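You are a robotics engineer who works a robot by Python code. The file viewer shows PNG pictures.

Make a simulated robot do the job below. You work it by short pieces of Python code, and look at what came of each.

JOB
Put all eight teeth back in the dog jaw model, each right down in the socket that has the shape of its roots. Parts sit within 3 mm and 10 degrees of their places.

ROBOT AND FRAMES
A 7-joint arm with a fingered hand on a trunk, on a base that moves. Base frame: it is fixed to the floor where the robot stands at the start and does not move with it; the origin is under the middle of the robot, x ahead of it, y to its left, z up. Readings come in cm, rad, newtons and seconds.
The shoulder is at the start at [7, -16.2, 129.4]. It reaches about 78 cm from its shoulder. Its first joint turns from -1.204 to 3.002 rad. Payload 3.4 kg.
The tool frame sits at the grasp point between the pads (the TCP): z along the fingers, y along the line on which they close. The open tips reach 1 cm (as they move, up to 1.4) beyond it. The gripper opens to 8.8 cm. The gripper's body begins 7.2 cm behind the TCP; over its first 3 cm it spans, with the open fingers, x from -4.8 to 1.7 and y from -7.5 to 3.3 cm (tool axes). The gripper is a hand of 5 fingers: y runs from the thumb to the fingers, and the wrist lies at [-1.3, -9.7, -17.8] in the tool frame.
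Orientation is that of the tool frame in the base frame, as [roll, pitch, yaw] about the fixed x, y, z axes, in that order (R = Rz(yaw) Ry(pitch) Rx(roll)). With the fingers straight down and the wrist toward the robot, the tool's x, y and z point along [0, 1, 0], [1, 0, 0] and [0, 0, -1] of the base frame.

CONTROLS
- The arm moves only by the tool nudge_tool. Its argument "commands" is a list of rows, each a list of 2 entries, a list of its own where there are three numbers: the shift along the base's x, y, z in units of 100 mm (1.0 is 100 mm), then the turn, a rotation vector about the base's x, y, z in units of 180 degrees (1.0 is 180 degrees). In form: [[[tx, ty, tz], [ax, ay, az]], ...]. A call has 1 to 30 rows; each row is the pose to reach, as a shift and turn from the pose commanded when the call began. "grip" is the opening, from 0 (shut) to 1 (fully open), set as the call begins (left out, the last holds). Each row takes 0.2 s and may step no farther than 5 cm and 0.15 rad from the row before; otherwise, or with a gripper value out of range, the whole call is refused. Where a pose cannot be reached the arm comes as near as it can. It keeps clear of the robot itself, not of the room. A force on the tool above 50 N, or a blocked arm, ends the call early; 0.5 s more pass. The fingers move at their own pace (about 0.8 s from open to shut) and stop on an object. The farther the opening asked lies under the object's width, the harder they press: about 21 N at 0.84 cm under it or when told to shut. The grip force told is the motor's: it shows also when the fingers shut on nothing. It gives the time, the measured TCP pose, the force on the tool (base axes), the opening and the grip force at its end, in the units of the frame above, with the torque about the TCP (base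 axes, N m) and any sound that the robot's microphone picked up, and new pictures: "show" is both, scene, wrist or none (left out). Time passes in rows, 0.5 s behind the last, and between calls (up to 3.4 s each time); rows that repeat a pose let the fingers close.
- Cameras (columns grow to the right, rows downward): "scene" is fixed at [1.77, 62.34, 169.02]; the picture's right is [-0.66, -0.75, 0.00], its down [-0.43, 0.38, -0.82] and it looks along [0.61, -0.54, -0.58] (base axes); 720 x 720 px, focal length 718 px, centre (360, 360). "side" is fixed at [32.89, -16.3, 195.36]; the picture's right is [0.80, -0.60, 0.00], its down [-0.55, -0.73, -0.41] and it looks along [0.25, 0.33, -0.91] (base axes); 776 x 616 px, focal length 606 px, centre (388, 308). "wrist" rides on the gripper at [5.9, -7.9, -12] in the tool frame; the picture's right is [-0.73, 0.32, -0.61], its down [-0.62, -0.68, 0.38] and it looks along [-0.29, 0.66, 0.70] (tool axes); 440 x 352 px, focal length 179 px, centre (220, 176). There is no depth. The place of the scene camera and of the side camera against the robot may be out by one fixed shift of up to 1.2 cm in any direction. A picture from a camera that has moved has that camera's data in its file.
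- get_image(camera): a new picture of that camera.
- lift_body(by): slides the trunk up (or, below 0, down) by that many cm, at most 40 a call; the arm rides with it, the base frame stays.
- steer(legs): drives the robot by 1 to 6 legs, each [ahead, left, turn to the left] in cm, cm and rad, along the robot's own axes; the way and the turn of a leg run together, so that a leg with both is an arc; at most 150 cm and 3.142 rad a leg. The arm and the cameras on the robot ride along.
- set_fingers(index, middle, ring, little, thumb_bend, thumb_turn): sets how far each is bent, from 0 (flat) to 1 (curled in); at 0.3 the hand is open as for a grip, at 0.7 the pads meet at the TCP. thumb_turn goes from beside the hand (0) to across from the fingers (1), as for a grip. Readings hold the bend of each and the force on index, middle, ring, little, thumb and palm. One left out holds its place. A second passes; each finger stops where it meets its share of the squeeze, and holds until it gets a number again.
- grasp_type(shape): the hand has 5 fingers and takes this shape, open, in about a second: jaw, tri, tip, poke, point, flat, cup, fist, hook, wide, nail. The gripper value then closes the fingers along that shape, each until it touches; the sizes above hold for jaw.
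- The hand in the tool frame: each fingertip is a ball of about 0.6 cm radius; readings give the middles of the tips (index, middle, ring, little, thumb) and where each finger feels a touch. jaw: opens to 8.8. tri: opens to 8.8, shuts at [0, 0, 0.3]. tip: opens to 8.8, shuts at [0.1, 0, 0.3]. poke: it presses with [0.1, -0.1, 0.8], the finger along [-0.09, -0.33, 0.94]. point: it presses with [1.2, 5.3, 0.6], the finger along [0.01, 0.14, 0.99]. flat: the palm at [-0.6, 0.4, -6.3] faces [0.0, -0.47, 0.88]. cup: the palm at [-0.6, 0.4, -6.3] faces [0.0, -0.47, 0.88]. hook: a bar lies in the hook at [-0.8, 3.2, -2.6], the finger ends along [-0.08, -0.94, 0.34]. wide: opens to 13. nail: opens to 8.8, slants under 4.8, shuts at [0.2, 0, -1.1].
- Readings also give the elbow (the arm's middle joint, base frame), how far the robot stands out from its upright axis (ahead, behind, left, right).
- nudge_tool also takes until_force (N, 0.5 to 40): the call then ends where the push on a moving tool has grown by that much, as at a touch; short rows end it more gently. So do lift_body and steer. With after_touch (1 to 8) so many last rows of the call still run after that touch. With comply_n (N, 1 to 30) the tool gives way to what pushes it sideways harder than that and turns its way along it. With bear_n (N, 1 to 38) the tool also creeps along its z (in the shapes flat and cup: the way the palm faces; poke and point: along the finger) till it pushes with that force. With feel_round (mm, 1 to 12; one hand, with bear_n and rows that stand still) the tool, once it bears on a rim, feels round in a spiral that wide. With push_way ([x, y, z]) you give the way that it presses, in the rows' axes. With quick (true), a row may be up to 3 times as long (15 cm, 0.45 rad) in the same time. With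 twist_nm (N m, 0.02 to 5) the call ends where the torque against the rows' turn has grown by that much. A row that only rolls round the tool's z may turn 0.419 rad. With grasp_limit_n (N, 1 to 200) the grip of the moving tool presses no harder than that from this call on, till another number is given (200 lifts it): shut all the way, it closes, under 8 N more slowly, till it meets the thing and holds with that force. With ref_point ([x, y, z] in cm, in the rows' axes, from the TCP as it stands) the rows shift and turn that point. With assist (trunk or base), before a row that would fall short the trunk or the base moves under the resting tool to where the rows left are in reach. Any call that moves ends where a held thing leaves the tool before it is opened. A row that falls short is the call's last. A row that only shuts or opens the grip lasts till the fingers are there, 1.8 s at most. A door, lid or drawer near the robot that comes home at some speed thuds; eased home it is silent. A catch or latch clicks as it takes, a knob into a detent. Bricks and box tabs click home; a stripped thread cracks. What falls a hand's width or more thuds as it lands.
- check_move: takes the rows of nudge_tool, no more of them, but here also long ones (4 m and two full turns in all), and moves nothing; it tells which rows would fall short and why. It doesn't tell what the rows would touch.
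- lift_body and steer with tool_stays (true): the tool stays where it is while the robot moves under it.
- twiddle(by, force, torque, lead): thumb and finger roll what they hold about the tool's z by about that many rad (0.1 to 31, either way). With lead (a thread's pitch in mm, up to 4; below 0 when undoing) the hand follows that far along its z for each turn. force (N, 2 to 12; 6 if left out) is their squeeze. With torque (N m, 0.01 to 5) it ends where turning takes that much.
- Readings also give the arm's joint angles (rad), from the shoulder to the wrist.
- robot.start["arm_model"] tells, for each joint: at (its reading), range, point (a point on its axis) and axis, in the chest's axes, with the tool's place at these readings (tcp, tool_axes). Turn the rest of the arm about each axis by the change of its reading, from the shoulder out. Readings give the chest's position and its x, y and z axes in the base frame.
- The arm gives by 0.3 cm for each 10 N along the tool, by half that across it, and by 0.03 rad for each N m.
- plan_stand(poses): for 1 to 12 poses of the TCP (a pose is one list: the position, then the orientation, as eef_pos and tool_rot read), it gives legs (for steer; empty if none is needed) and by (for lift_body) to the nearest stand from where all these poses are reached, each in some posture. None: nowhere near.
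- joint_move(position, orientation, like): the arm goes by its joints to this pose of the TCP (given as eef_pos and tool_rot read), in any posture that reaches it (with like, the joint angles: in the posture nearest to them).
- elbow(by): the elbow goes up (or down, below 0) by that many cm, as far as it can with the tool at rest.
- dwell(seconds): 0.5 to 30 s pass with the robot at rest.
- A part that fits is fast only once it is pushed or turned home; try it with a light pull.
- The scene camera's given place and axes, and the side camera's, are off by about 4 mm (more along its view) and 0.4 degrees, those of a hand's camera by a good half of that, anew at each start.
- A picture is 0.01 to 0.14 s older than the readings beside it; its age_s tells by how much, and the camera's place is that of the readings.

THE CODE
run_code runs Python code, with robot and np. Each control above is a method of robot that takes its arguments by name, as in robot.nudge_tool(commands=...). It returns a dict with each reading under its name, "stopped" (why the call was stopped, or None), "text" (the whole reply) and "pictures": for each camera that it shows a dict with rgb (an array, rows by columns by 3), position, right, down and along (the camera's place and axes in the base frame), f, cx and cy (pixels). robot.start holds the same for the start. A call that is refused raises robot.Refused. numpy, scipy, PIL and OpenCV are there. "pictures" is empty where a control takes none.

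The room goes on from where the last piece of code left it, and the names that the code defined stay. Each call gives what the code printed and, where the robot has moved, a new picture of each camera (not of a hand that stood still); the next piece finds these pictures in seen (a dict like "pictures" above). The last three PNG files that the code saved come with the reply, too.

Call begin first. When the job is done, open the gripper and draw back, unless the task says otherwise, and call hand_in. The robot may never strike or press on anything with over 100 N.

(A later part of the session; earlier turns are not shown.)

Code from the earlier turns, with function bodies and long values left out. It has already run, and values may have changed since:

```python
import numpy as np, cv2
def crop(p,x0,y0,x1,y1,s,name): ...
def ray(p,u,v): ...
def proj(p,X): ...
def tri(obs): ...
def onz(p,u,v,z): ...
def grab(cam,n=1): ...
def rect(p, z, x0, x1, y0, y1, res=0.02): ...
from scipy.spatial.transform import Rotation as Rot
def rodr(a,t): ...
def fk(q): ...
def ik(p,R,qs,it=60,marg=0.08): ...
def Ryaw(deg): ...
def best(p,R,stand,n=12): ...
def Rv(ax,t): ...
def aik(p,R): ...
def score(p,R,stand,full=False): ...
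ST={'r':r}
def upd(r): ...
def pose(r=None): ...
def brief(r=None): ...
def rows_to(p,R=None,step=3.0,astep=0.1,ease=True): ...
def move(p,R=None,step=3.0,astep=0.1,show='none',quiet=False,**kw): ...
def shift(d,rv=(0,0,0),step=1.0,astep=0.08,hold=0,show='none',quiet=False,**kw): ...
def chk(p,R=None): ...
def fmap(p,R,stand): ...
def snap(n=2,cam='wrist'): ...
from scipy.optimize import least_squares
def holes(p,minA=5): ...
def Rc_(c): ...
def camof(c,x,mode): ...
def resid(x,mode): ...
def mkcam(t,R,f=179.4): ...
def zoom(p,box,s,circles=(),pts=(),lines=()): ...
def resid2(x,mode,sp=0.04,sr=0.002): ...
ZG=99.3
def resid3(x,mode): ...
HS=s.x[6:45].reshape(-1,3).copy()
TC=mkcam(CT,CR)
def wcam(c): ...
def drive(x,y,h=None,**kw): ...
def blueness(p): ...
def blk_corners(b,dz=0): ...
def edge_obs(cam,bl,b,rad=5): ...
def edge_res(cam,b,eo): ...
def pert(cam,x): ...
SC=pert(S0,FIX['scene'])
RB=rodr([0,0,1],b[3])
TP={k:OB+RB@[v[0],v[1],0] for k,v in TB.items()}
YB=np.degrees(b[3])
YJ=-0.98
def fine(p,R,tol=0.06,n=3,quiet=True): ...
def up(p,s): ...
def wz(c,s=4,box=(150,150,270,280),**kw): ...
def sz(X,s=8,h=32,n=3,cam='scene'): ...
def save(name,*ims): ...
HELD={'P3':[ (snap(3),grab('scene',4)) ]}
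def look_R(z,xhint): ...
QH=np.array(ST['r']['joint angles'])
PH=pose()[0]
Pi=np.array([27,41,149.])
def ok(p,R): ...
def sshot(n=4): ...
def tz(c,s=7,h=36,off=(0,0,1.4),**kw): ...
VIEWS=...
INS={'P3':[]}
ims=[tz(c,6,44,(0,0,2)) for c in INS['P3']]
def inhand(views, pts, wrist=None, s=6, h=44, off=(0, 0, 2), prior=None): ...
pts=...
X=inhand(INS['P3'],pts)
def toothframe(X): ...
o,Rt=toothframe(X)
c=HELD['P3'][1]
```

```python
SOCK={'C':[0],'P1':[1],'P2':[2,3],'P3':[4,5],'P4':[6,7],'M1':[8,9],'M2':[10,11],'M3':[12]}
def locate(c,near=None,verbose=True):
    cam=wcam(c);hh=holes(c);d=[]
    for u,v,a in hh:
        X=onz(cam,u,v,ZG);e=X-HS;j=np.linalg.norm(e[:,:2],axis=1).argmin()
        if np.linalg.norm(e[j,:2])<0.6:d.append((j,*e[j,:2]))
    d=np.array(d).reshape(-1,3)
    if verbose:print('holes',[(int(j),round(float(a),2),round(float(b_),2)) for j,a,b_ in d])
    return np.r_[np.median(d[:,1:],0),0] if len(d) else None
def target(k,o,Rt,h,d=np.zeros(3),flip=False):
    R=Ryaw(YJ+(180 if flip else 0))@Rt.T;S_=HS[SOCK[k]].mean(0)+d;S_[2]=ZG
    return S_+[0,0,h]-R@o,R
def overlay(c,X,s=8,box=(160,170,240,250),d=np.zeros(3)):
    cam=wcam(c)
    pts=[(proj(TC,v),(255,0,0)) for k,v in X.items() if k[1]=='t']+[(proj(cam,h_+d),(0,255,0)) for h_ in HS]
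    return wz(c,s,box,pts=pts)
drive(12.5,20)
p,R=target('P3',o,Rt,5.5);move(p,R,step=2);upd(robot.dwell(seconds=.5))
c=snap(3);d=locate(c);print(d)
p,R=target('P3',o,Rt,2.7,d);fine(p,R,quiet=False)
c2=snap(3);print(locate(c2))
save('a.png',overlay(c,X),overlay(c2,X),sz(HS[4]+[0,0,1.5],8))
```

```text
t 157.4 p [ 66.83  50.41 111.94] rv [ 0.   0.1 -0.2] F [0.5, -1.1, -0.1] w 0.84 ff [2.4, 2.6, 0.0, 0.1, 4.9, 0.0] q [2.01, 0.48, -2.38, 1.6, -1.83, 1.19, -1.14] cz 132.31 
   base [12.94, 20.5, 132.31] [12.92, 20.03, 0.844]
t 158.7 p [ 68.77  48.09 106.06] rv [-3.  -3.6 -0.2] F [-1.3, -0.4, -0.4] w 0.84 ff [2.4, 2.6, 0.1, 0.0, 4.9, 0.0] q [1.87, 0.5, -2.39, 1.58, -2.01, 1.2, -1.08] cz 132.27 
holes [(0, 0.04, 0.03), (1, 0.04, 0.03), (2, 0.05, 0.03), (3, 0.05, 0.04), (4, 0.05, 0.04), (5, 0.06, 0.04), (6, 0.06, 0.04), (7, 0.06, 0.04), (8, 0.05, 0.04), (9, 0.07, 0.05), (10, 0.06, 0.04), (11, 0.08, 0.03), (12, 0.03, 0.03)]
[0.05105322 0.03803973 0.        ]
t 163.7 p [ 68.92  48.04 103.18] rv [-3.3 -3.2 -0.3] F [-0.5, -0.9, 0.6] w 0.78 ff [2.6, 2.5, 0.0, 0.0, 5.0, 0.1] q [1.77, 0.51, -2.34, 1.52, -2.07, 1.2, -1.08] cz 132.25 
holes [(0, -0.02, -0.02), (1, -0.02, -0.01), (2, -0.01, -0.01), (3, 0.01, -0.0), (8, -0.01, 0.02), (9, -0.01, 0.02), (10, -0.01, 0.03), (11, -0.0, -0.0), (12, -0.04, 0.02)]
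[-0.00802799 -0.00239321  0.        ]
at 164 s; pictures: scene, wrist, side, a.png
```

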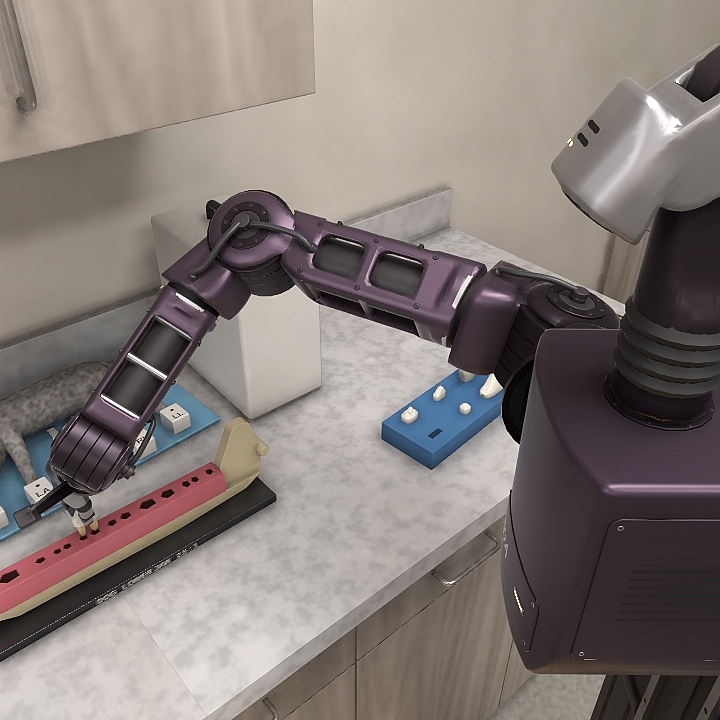

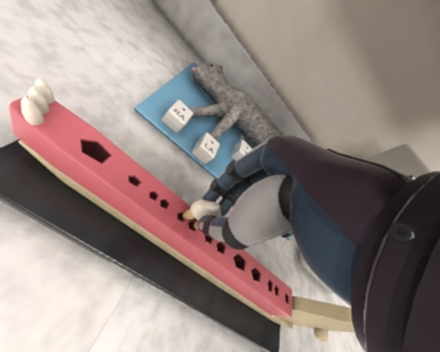

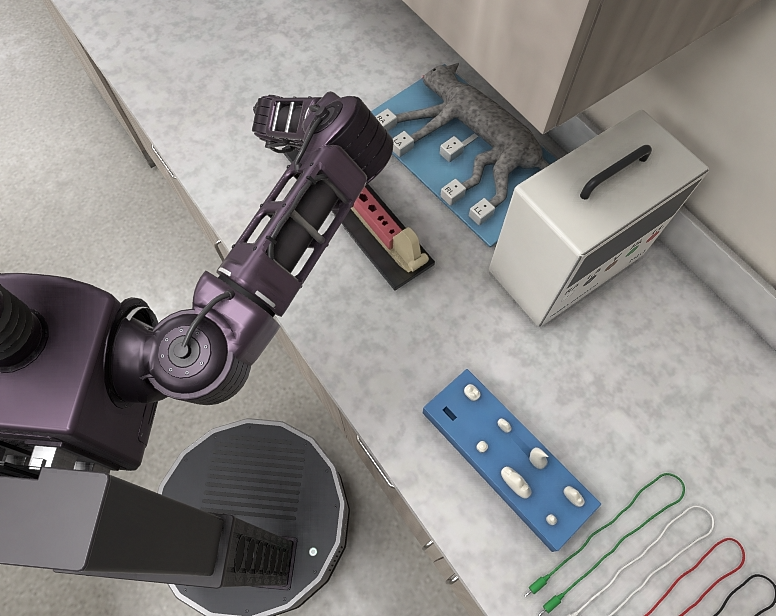

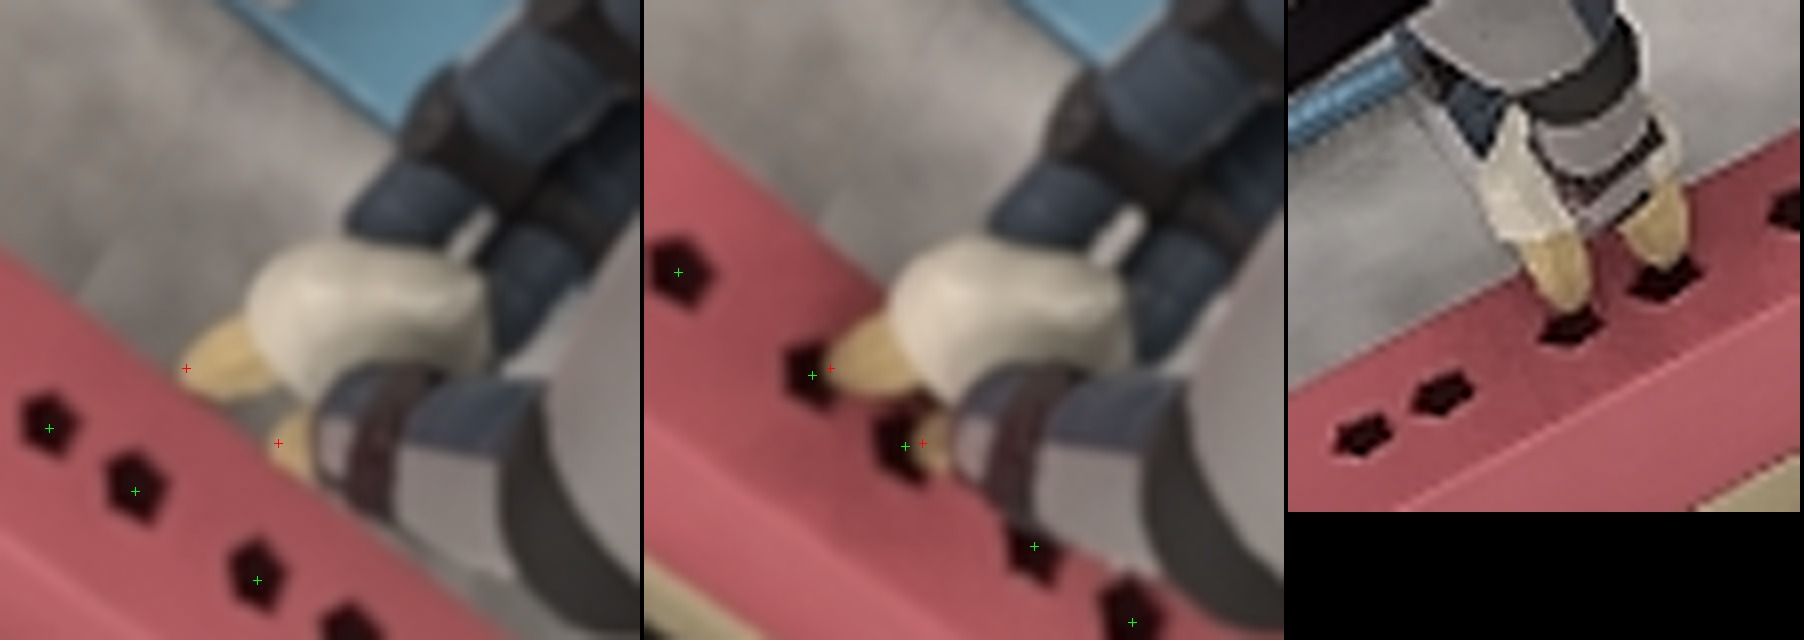

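```python
def state(tag=''):
    r=ST['r'];p,R=pose();print(tag,'base pt',(p+R@o).round(2),'h %.2f'%((p+R@o)[2]-ZG),'meanF',r.get('mean force'),'tips',np.array(r['fingertips'])[[0,1,4]].tolist(),'sound',r.get('sound'))
shift([-0.02,0.07,0])
r=shift([0,0,-1.3],step=0.12,until_force=2.5,hold=2);state()
c=snap(2);i1=overlay(c,X,6);s1=sz(HS[4]+[0,0,1.5],7)
if not r['stopped']:
    r=shift([0,0,-1.0],step=0.08,until_force=2.5,hold=2);state()
c=snap(2)
save('a.png',i1,s1);save('b.png',overlay(c,X,6),sz(HS[4]+[0,0,1.5],7))
```

```text
t 164.4 p [ 68.85  48.33 103.19] rv [-3.3 -3.2 -0.3] F [1.0, -0.5, -0.5] w 0.78 ff [2.5, 2.4, 0.0, 0.0, 5.0, 0.0] q [1.77, 0.5, -2.34, 1.52, -2.06, 1.2, -1.08] cz 132.25 
t 167.2 p [ 68.8   48.14 101.8 ] rv [-3.3 -3.2 -0.3] F [0.1, -1.0, -0.2] w 0.65 ff [2.4, 2.5, 0.0, 0.0, 4.8, 0.0] q [1.74, 0.5, -2.34, 1.5, -2.08, 1.19, -1.06] cz 132.25 
 base pt [ 68.73  48.19 100.5 ] h 1.20 meanF [-0.42, -0.25, -0.46] tips [[0.65, 0.79, 0.3], [-0.79, 0.78, 0.33], [0.06, -1.21, 0.32]] sound None
t 170.4 p [ 68.98  48.1  100.96] rv [-3.  -3.3 -0.4] F [0.5, 0.0, 1.1] w 0.73 ff [2.7, 3.2, 0.0, 0.0, 5.3, 0.0] q [1.71, 0.49, -2.35, 1.49, -2.1, 1.18, -1.04] cz 132.25 
 base pt [68.92 48.16 99.66] h 0.36 meanF [0.06, -0.18, 0.0] tips [[0.65, 0.79, 0.3], [-0.79, 0.78, 0.33], [0.0, -1.26, 0.24]] sound None
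at 170 s; pictures: scene, wrist, side, a.png, b.png
```

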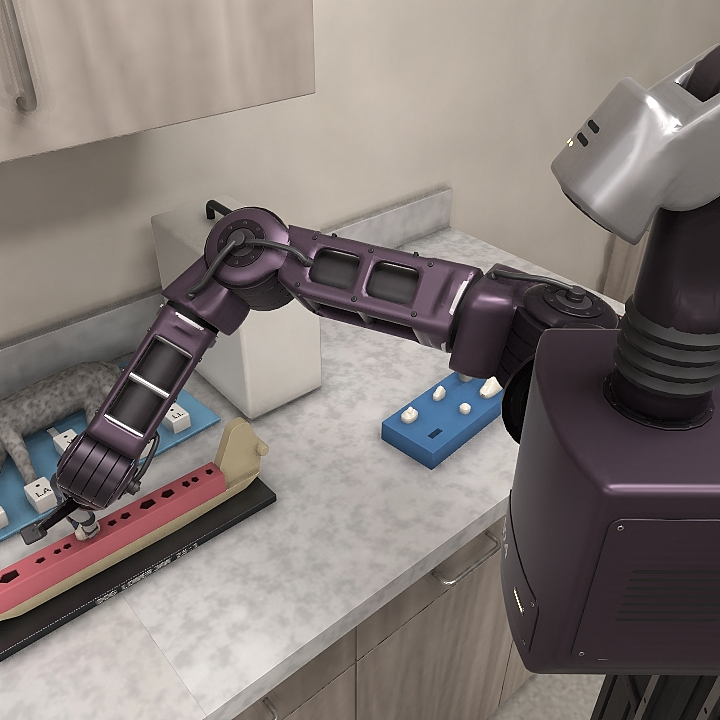

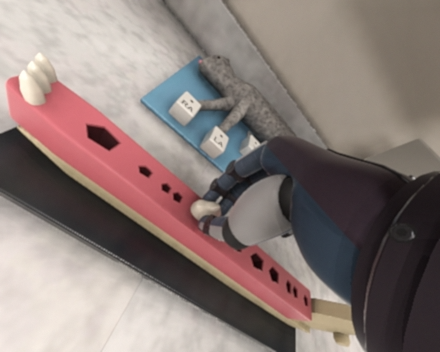

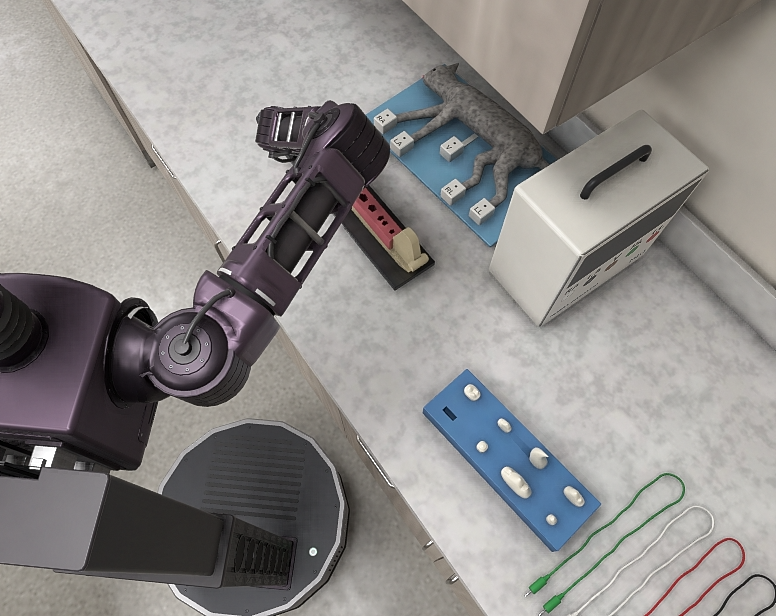

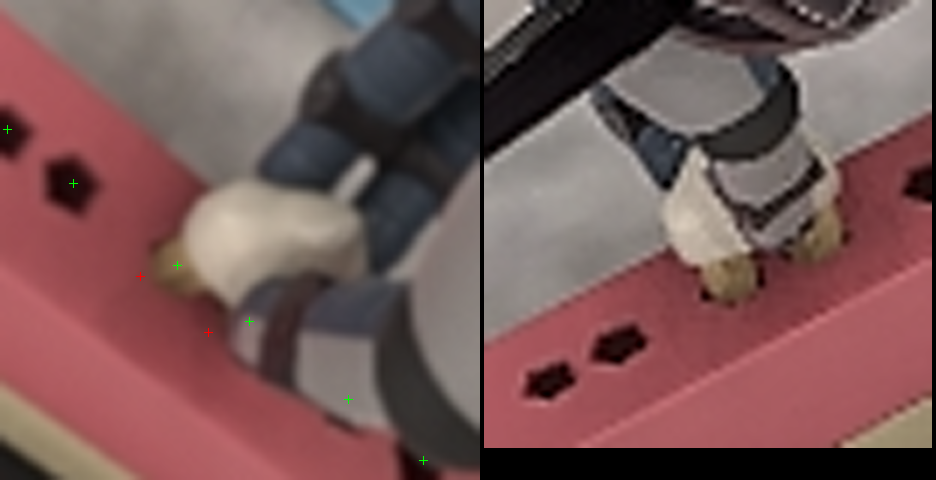

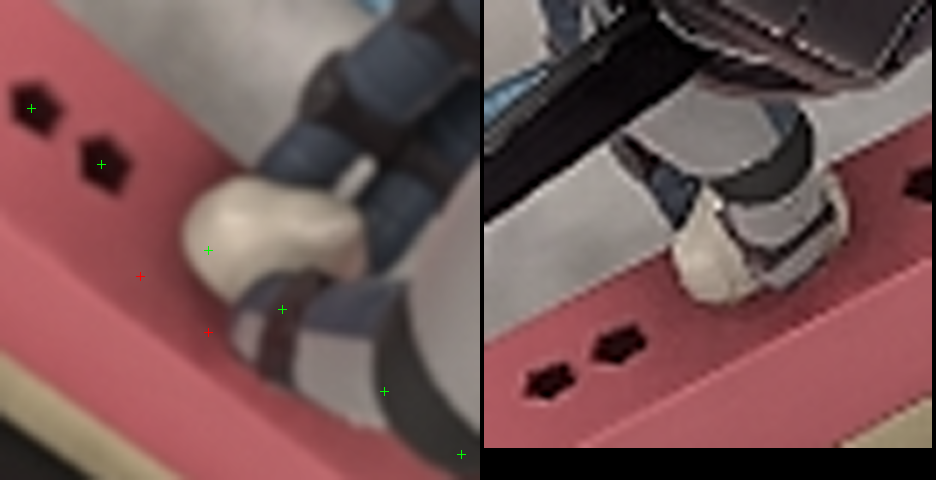

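```python
r=shift([0,0,-0.8],step=0.05,until_force=3.5,hold=2);state();print(r['text'][-400:])
upd(robot.dwell(seconds=1));state()
c=snap(2)
save('a.png',overlay(c,X,6),sz(HS[4]+[0,0,1.5],7))
```

```text
t 173.2 p [ 68.84  48.19 100.47] rv [-3.  -3.3 -0.4] F [0.6, -0.2, 1.1] w 0.69 ff [2.8, 3.2, 0.0, 0.0, 5.2, 0.0] q [1.7, 0.49, -2.35, 1.48, -2.11, 1.18, -1.04] cz 132.24 STOP:stopped in row 12: the force on the tool changed by as much as was asked; the commanded pose now lies on the row's line, as far along as the tool got
 base pt [68.78 48.25 99.17] h -0.13 meanF None tips [[0.68, 0.88, 0.29], [-0.79, 0.78, 0.33], [0.01, -1.16, 0.22]] sound None
unk travel left (down, up): [-80.9, 13.1]
robot x, y, heading: [12.92, 20.04, 0.842]
stands out: [61.8, 26.1, 26.1, 36.8]
chest position: [12.98, 20.37, 132.24]
chest axes: [[0.6698, 0.7425, -0.001], [-0.7425, 0.6698, 0.0016], [0.0019, -0.0004, 1.0]]
stopped in row 12: the force on the tool changed by as much as was asked; the commanded pose now lies on the row's line, as far along as the tool got
 base pt [68.79 48.24 99.17] h -0.13 meanF [0.6, -0.22, 1.27] tips [[0.68, 0.88, 0.29], [-0.79, 0.78, 0.33], [0.01, -1.16, 0.22]] sound None
at 174 s; pictures: scene, wrist, side, a.png
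```

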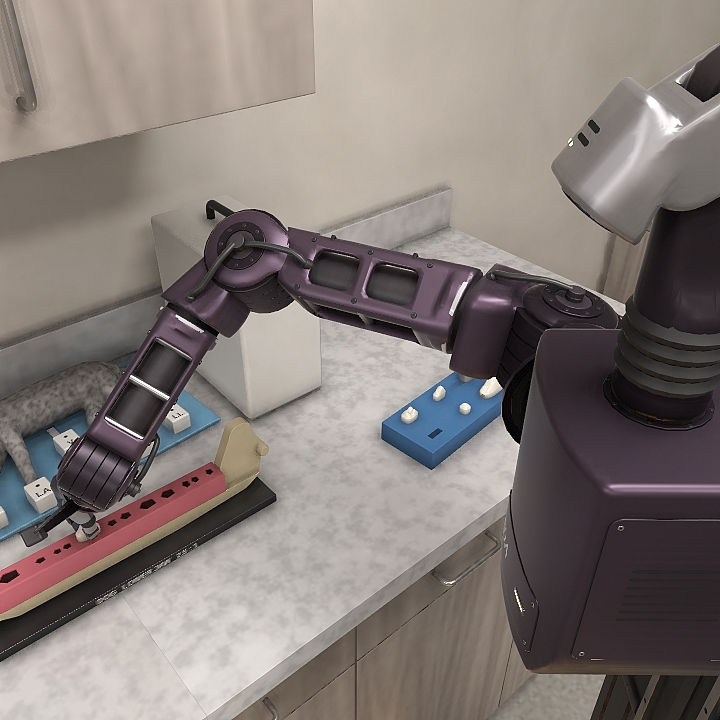

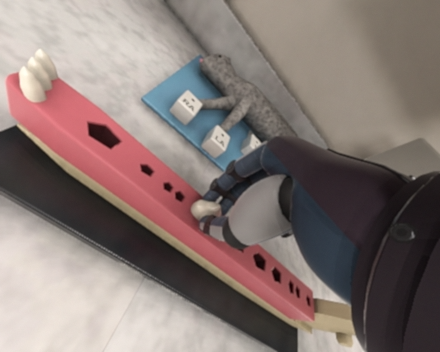

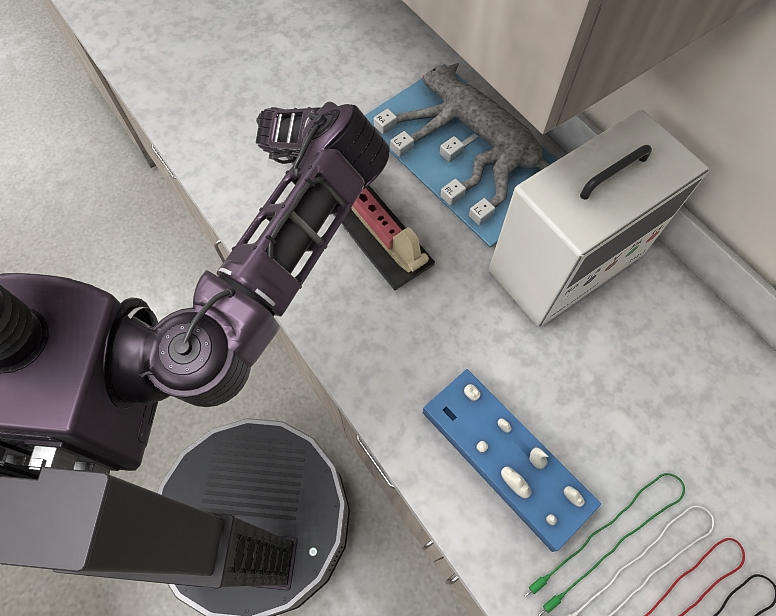

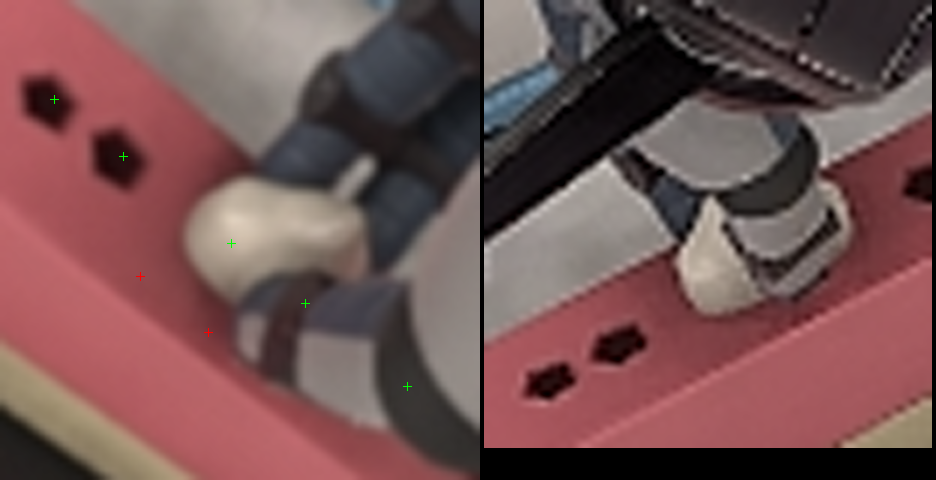

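```python
for i in range(3):
    r=shift([0,0,-0.1],step=0.05,hold=3);state()
    if 'sound' in r['text'] or 'click' in r['text']:print(r['text'])
    if r['mean force'][2]>7:break
c=snap(2);i1=overlay(c,X,6)
for i in range(4):
    r=shift([0,0,0.15],step=0.05,hold=3);state()
c=snap(2)
save('a.png',i1,overlay(c,X,6),sz(HS[4]+[0,0,1.5],7))
```

```text
t 175.3 p [ 68.94  48.23 100.59] rv [-2.9 -3.5 -0.2] F [-0.3, 0.2, 3.4] w 0.76 ff [2.9, 3.3, 0.1, 0.0, 6.0, 0.1] q [1.7, 0.49, -2.35, 1.48, -2.11, 1.17, -1.04] cz 132.25 
 base pt [68.88 48.29 99.29] h -0.01 meanF [0.56, -0.1, 2.98] tips [[0.68, 0.88, 0.29], [-0.79, 0.85, 0.37], [0.01, -1.16, 0.22]] sound None
t 176.4 p [ 68.94  48.23 100.58] rv [-2.9 -3.5 -0.2] F [-1.1, 0.4, 3.7] w 0.75 ff [3.0, 3.4, 0.0, 0.1, 6.1, 0.1] q [1.7, 0.49, -2.35, 1.48, -2.11, 1.17, -1.04] cz 132.25 
 base pt [68.88 48.29 99.28] h -0.02 meanF [0.4, -0.27, 3.5] tips [[0.68, 0.88, 0.29], [-0.79, 0.85, 0.37], [0.01, -1.16, 0.22]] sound None
t 177.5 p [ 69.03  48.22 100.39] rv [-2.9 -3.5 -0.2] F [0.5, -1.4, 4.2] w 0.93 ff [3.2, 3.7, 0.0, 0.1, 6.2, 0.1] q [1.7, 0.49, -2.35, 1.47, -2.11, 1.17, -1.04] cz 132.27 
 base pt [68.97 48.28 99.09] h -0.21 meanF [0.64, -1.2, 5.28] tips [[0.68, 0.88, 0.29], [-0.79, 0.85, 0.37], [-0.01, -1.23, 0.24]] sound None
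t 179.0 p [ 69.02  48.2  100.41] rv [-3.  -3.5 -0.3] F [1.1, -1.3, 2.4] w 1.0 ff [3.1, 3.2, 0.1, 0.0, 5.6, 0.0] q [1.7, 0.49, -2.35, 1.48, -2.11, 1.17, -1.04] cz 132.27 
 base pt [68.96 48.26 99.11] h -0.19 meanF [1.03, -0.74, 2.62] tips [[0.68, 0.88, 0.29], [-0.79, 0.85, 0.37], [-0.01, -1.09, 0.18]] sound None
t 180.3 p [ 69.01  48.18 100.4 ] rv [-2.9 -3.4 -0.4] F [0.1, -2.5, 1.7] w 0.9 ff [2.8, 3.0, 0.0, 0.0, 5.1, 0.1] q [1.7, 0.49, -2.34, 1.48, -2.11, 1.18, -1.04] cz 132.27 
 base pt [68.95 48.24 99.1 ] h -0.20 meanF [1.05, -1.84, 1.13] tips [[0.68, 0.88, 0.29], [-0.79, 0.85, 0.37], [-0.01, -1.09, 0.18]] sound None
t 181.6 p [ 69.    48.18 100.56] rv [-2.9 -3.4 -0.4] F [0.5, -0.2, -0.5] w 0.9 ff [2.4, 2.4, 0.1, 0.0, 4.9, 0.0] q [1.7, 0.49, -2.34, 1.48, -2.11, 1.18, -1.04] cz 132.3 
 base pt [68.94 48.24 99.26] h -0.04 meanF [-0.4, -0.09, -0.47] tips [[0.68, 0.88, 0.29], [-0.79, 0.85, 0.37], [-0.03, -1.15, 0.26]] sound None
t 182.9 p [ 68.95  48.2  100.74] rv [-2.9 -3.4 -0.4] F [0.5, -0.6, -0.4] w 0.83 ff [2.8, 2.5, 0.0, 0.0, 4.6, 0.0] q [1.71, 0.49, -2.34, 1.49, -2.11, 1.18, -1.04] cz 132.3 
 base pt [68.89 48.26 99.44] h 0.14 meanF [0.72, -0.85, -0.09] tips [[0.7, 0.81, 0.3], [-0.81, 0.77, 0.34], [-0.03, -1.15, 0.26]] sound None
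at 183 s; pictures: scene, wrist, side, a.png
```

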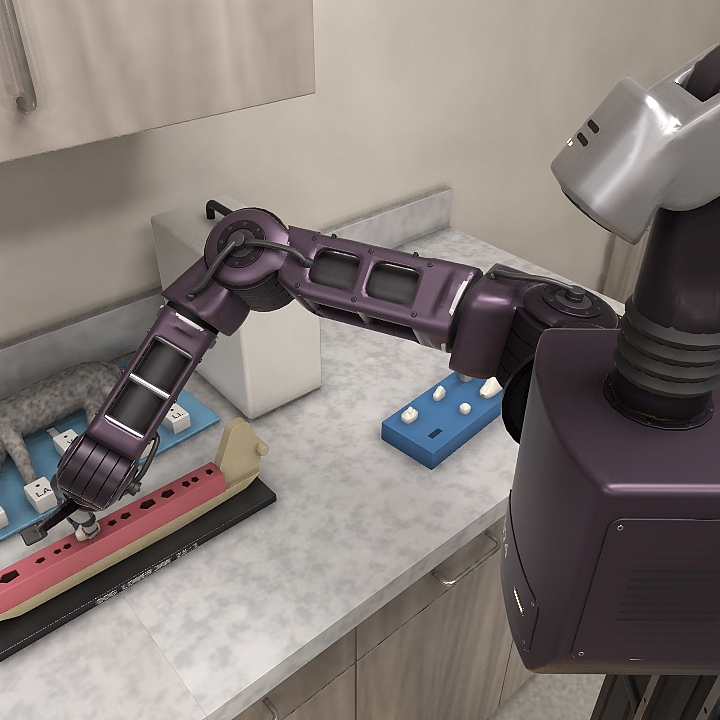

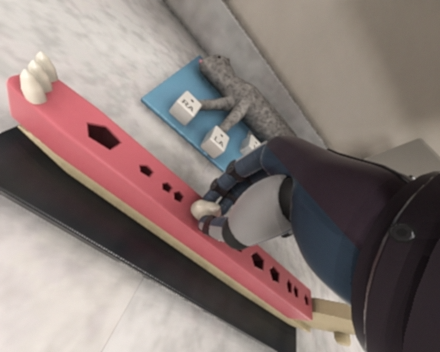

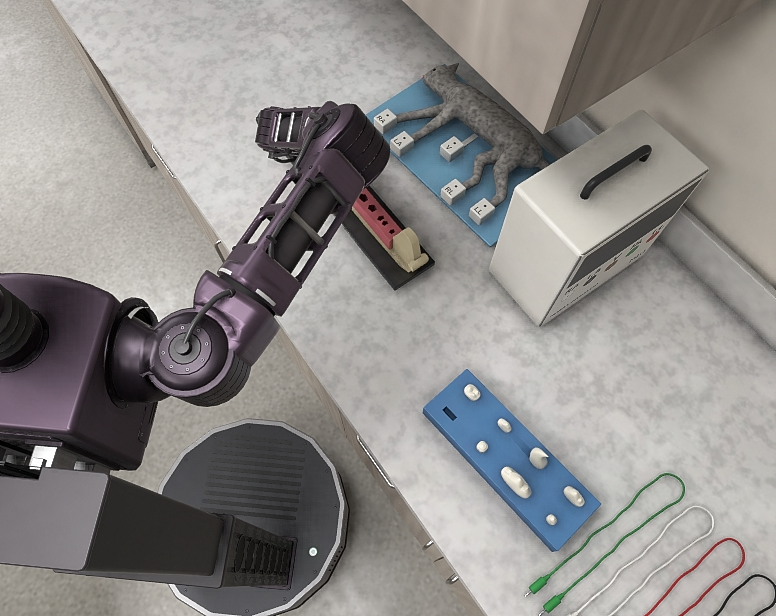

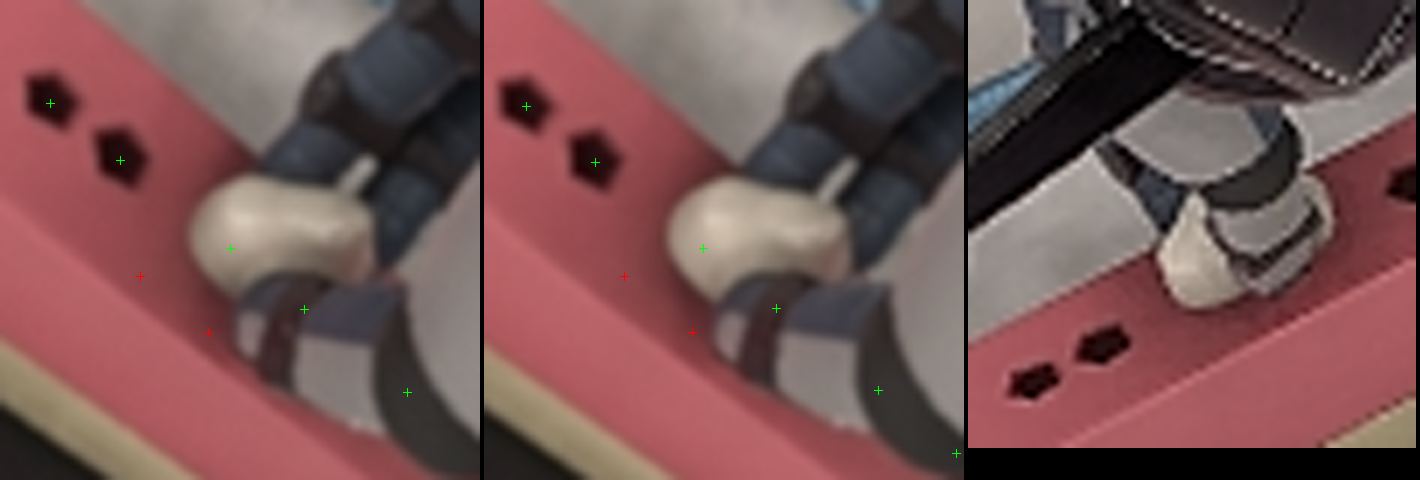

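```python
r=shift([0,0,-0.4],step=0.05,until_force=2.5,hold=2);state()
r=shift([0,0,0],grip=0.33,hold=5)
shift([0,0,3.5],step=0.7)
c=snap(3)
save('a.png',wz(c,6,(130,170,230,260)),sz(HS[4]+[0,0,1.5],8))
```

```text
t 185.2 p [ 68.79  48.21 100.64] rv [-2.9 -3.4 -0.4] F [0.2, -0.9, -0.3] w 0.84 ff [2.6, 2.6, 0.0, 0.1, 4.8, 0.0] q [1.7, 0.49, -2.34, 1.48, -2.11, 1.18, -1.04] cz 132.29 STOP:stopped in row 9: the force on the tool changed by as much as was asked; the commanded pose now lies on the row's line, as far along as the tool got
 base pt [68.73 48.27 99.34] h 0.04 meanF None tips [[0.7, 0.81, 0.3], [-0.81, 0.77, 0.34], [-0.03, -1.15, 0.26]] sound None
t 187.3 p [ 68.8   48.23 100.62] rv [-2.9 -3.4 -0.4] F [-0.6, -0.3, 0.4] w 2.81 ff [0.0, 0.0, 0.0, 0.0, 0.0, 0.0] q [1.7, 0.49, -2.34, 1.48, -2.11, 1.18, -1.04] cz 132.3 
t 188.7 p [ 68.99  48.32 103.87] rv [-2.9 -3.4 -0.4] F [-0.4, -0.1, 0.6] w 2.81 ff [0.0, 0.0, 0.0, 0.0, 0.0, 0.0] q [1.78, 0.52, -2.33, 1.53, -2.07, 1.22, -1.09] cz 132.3
at 189 s; pictures: scene, wrist, side, a.png
```

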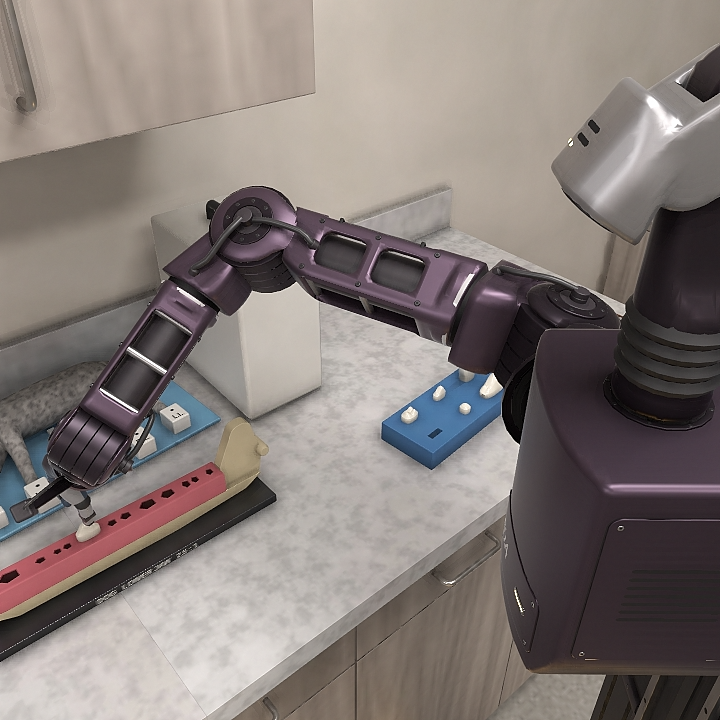

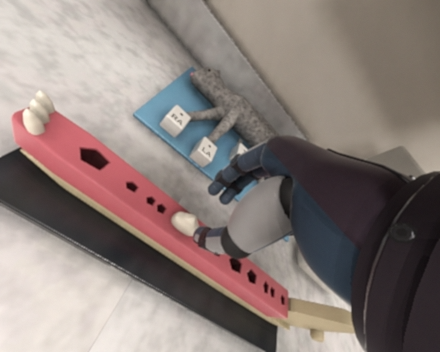

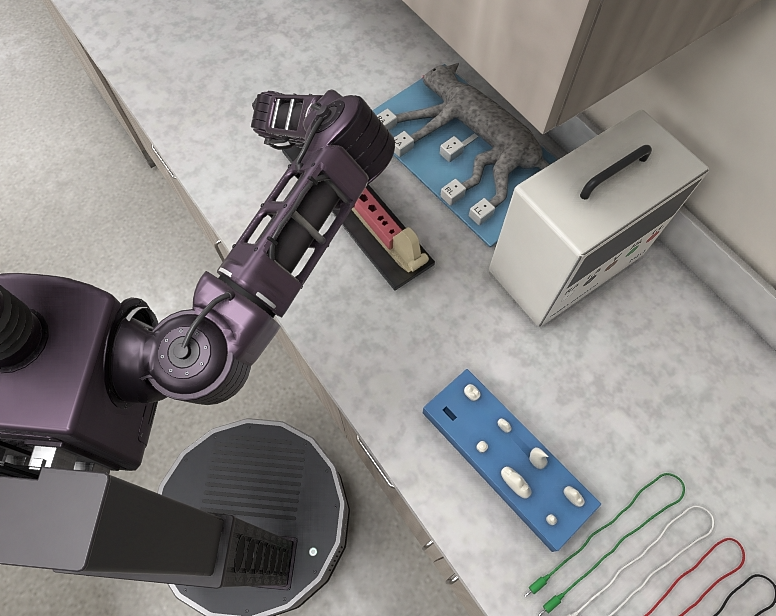

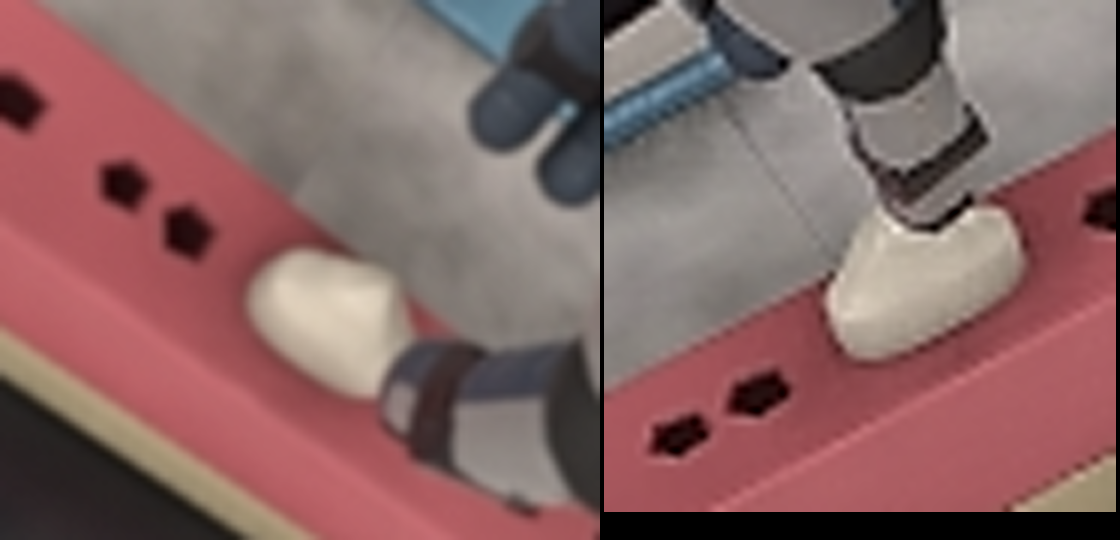

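```python
def to_block(by=-38):
    p=pose()[0];move([p[0],p[1],112],None,step=2,quiet=True)
    move([66,48,112],Ryaw(0),step=2,quiet=True)
    drive(4.4,by)
def approach(k,g=0.36,yaw=None,dxy=(0,0),hi=8):
    R=Ryaw(YB if yaw is None else yaw);P=TP[k]+RB@[dxy[0],dxy[1],0]
    move(up(P,hi),R,step=2,grip=g,quiet=True)
    move(up(P,3.5),R,step=1.5,quiet=True)
    fine(up(P,1.6),R,quiet=False)
def grip_it(k,lim=6,rise=0.12):
    r=shift([0,0,-1.0],step=0.06,until_force=2.0,quiet=True)
    shift([0,0,rise],hold=1)
    c0=snap()
    r=shift([0,0,0],grip=0.0,grasp_limit_n=lim,hold=10);print(np.array(r['fingertips'])[[0,1,4]].tolist(),r.get('touch'))
    c=snap()
    return [wz(c0),wz(c),sz(TP[k]+[0,0,2])]
to_block(-44)
approach('P4',0.38)
save('a.png',*grip_it('P4'))
```

```text
t 195.1 p [ 58.14 -15.76 112.19] rv [-0.1 -0.1  0.5] F [0.8, -0.3, 0.6] w 2.81 ff [0.0, 0.0, 0.1, 0.0, 0.0, 0.0] q [1.96, 0.6, -2.24, 1.71, -1.94, 1.32, -1.14] cz 132.17 
   base [5.36, -43.92, 132.17] [5.01, -44.26, 0.844]
t 201.7 p [ 63.34 -23.11  97.25] rv [-0.2  0.2  4.9] F [0.2, 0.2, -0.1] w 3.13 ff [0.1, 0.1, 0.0, 0.1, 0.1, 0.1] q [1.52, 0.82, -2.15, 1.6, -2.38, 1.09, -1.17] cz 133.11 
t 204.7 p [ 63.5  -23.22  96.59] rv [-0.2  0.2  4.9] F [-0.1, 0.2, 0.1] w 3.47 ff [0.1, 0.1, 0.0, 0.0, 0.1, 0.0] q [1.51, 0.82, -2.15, 1.59, -2.39, 1.08, -1.17] cz 133.1 STOP:stopped in row 12: the force on the tool changed by as much as was asked; the commanded pose now lies on the row's line, as far along as the tool got
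t 205.6 p [ 63.54 -23.12  96.73] rv [-0.2  0.2  4.9] F [0.2, -1.1, -0.7] w 3.26 ff [0.0, 0.1, 0.0, 0.0, 0.0, 0.1] q [1.51, 0.82, -2.15, 1.59, -2.39, 1.08, -1.17] cz 133.11 
t 209.1 p [ 63.33 -23.25  96.67] rv [-0.2  0.1  4.9] F [2.9, -0.2, 0.4] w 1.04 ff [3.5, 4.2, 0.1, 0.0, 5.3, 0.0] q [1.51, 0.82, -2.15, 1.59, -2.39, 1.08, -1.17] cz 133.11 
[[0.78, 0.85, 0.43], [-0.69, 0.98, 0.42], [-0.01, -1.46, 0.28]] [[0.82, 0.61, 0.34], [-0.73, 0.69, 0.43], None, None, [-0.01, -0.92, 0.36]]
at 209 s; pictures: scene, wrist, side, a.png
```

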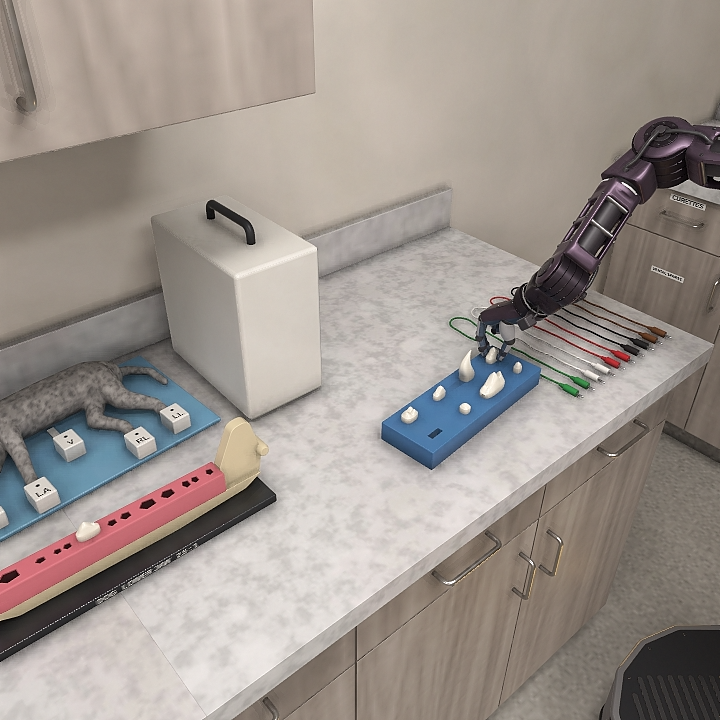

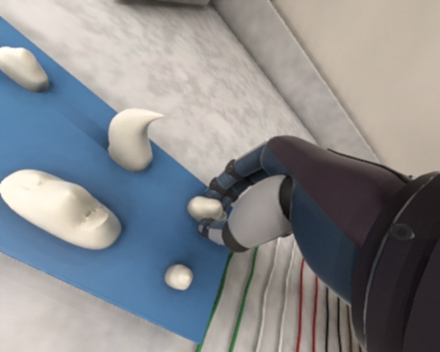

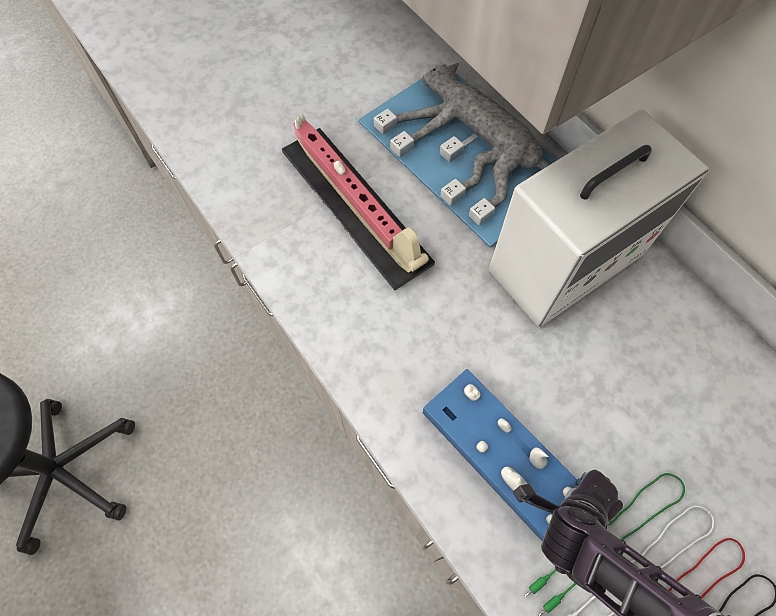

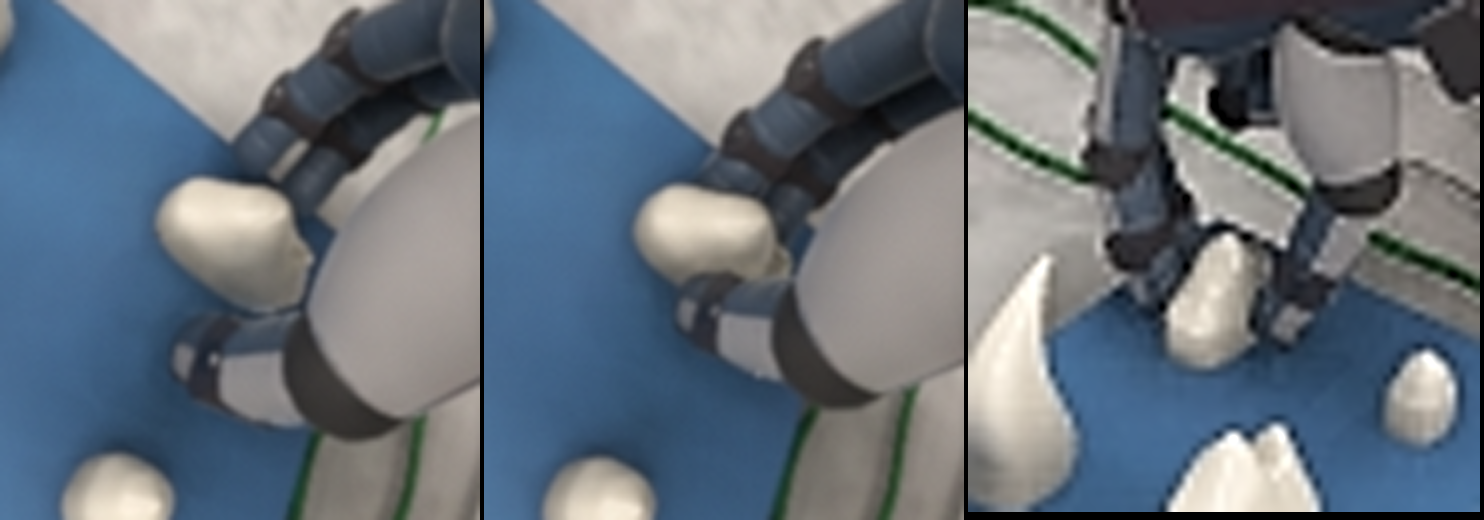

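```python
def relax(n=3):
    for i in range(n):
        r=upd(robot.dwell(seconds=.6));F=np.array(r['mean force']);print('   F',F)
        if np.linalg.norm(F[:2])<1.0:break
        d=np.clip(F*0.045,-.15,.15);d[2]=0;shift(d,quiet=True)
def lift_out(h=4.0):
    r=shift([0,0,1.0],step=0.2,hold=1)
    r=shift([0,0,h-1.0],step=0.4);print(np.array(r['fingertips'])[[0,1,4]].tolist())
    return snap(2)
def inspect(k,views=(0,1,2)):
    p=pose()[0];move([p[0],p[1],112],None,step=2,quiet=True)
    cy=ST['r']['chest position'][1]
    move([58,cy+30,112],Ryaw(0),step=2,quiet=True)
    drive(4.4,-12);ph=pose()[0];INS[k]=[]
    for i in views:
        good,t=ok(Pi,VIEWS[i])
        if not good: print(t);continue
        move(Pi,VIEWS[i],step=3,astep=0.1,quiet=True);upd(robot.dwell(seconds=.5));INS[k].append(sshot(3))
    w0=snap(2)
    for i in views[::-1][1:]: move(Pi,VIEWS[i],step=3,astep=0.1,quiet=True)
    good,t=ok(ph,Ryaw(0))
    if not good:print(t);return
    move(ph,Ryaw(0),step=3,astep=0.1)
    HELD[k]=snap(3);print(HELD[k]['tips'][[0,1,4]].tolist())
    return w0
def show_ins(k,h=44,s=6,off=(0,0,2)):
    ims=[tz(c,s,h,off) for c in INS[k]]
    save('b.png',*ims)
relax();c1=lift_out()
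if ST['r']['width']>0.5:
    w0=inspect('P4');show_ins('P4')
    save('a.png',*[wz(c,7,(170,180,240,250)) for c in (c1,w0,HELD['P4'])])
```

```text
F [ 2.48 -0.23  0.87]
   F [ 0.56 -0.19  0.04]
t 212.2 p [ 63.51 -22.97  97.87] rv [-0.2  0.1  4.9] F [0.7, -0.7, -0.9] w 0.83 ff [3.2, 3.0, 0.1, 0.0, 6.1, 0.0] q [1.53, 0.83, -2.15, 1.61, -2.37, 1.1, -1.19] cz 133.11 
t 214.2 p [ 63.48 -23.17 100.67] rv [-0.2  0.1  4.9] F [-0.1, 1.5, 0.5] w 0.77 ff [3.2, 2.6, 0.0, 0.0, 5.8, 0.0] q [1.6, 0.86, -2.13, 1.67, -2.33, 1.15, -1.23] cz 133.11 
[[0.86, 0.94, 0.34], [-0.68, 0.97, 0.42], [0.04, -1.38, 0.32]]
t 220.2 p [ 57.39  18.58 111.88] rv [0.1 0.  0.6] F [0.2, 0.6, -1.5] w 0.82 ff [3.2, 2.9, 0.0, 0.1, 6.2, 0.1] q [1.92, 0.54, -2.23, 1.64, -1.94, 1.3, -1.13] cz 133.27 
   base [4.93, -11.54, 133.27] [4.18, -11.81, 0.845]
t 239.3 p [ 57.58  18.49 111.67] rv [ 0.2  0.1 -0. ] F [-0.3, -0.5, -0.2] w 0.87 ff [3.3, 2.9, 0.0, 0.0, 6.3, 0.1] q [1.97, 0.5, -2.34, 1.62, -1.87, 1.22, -1.1] cz 133.2 
[[0.77, 0.91, 0.4], [-0.81, 1.02, 0.38], [0.01, -1.46, 0.22]]
at 239 s; pictures: scene, wrist, side, b.png, a.png
```

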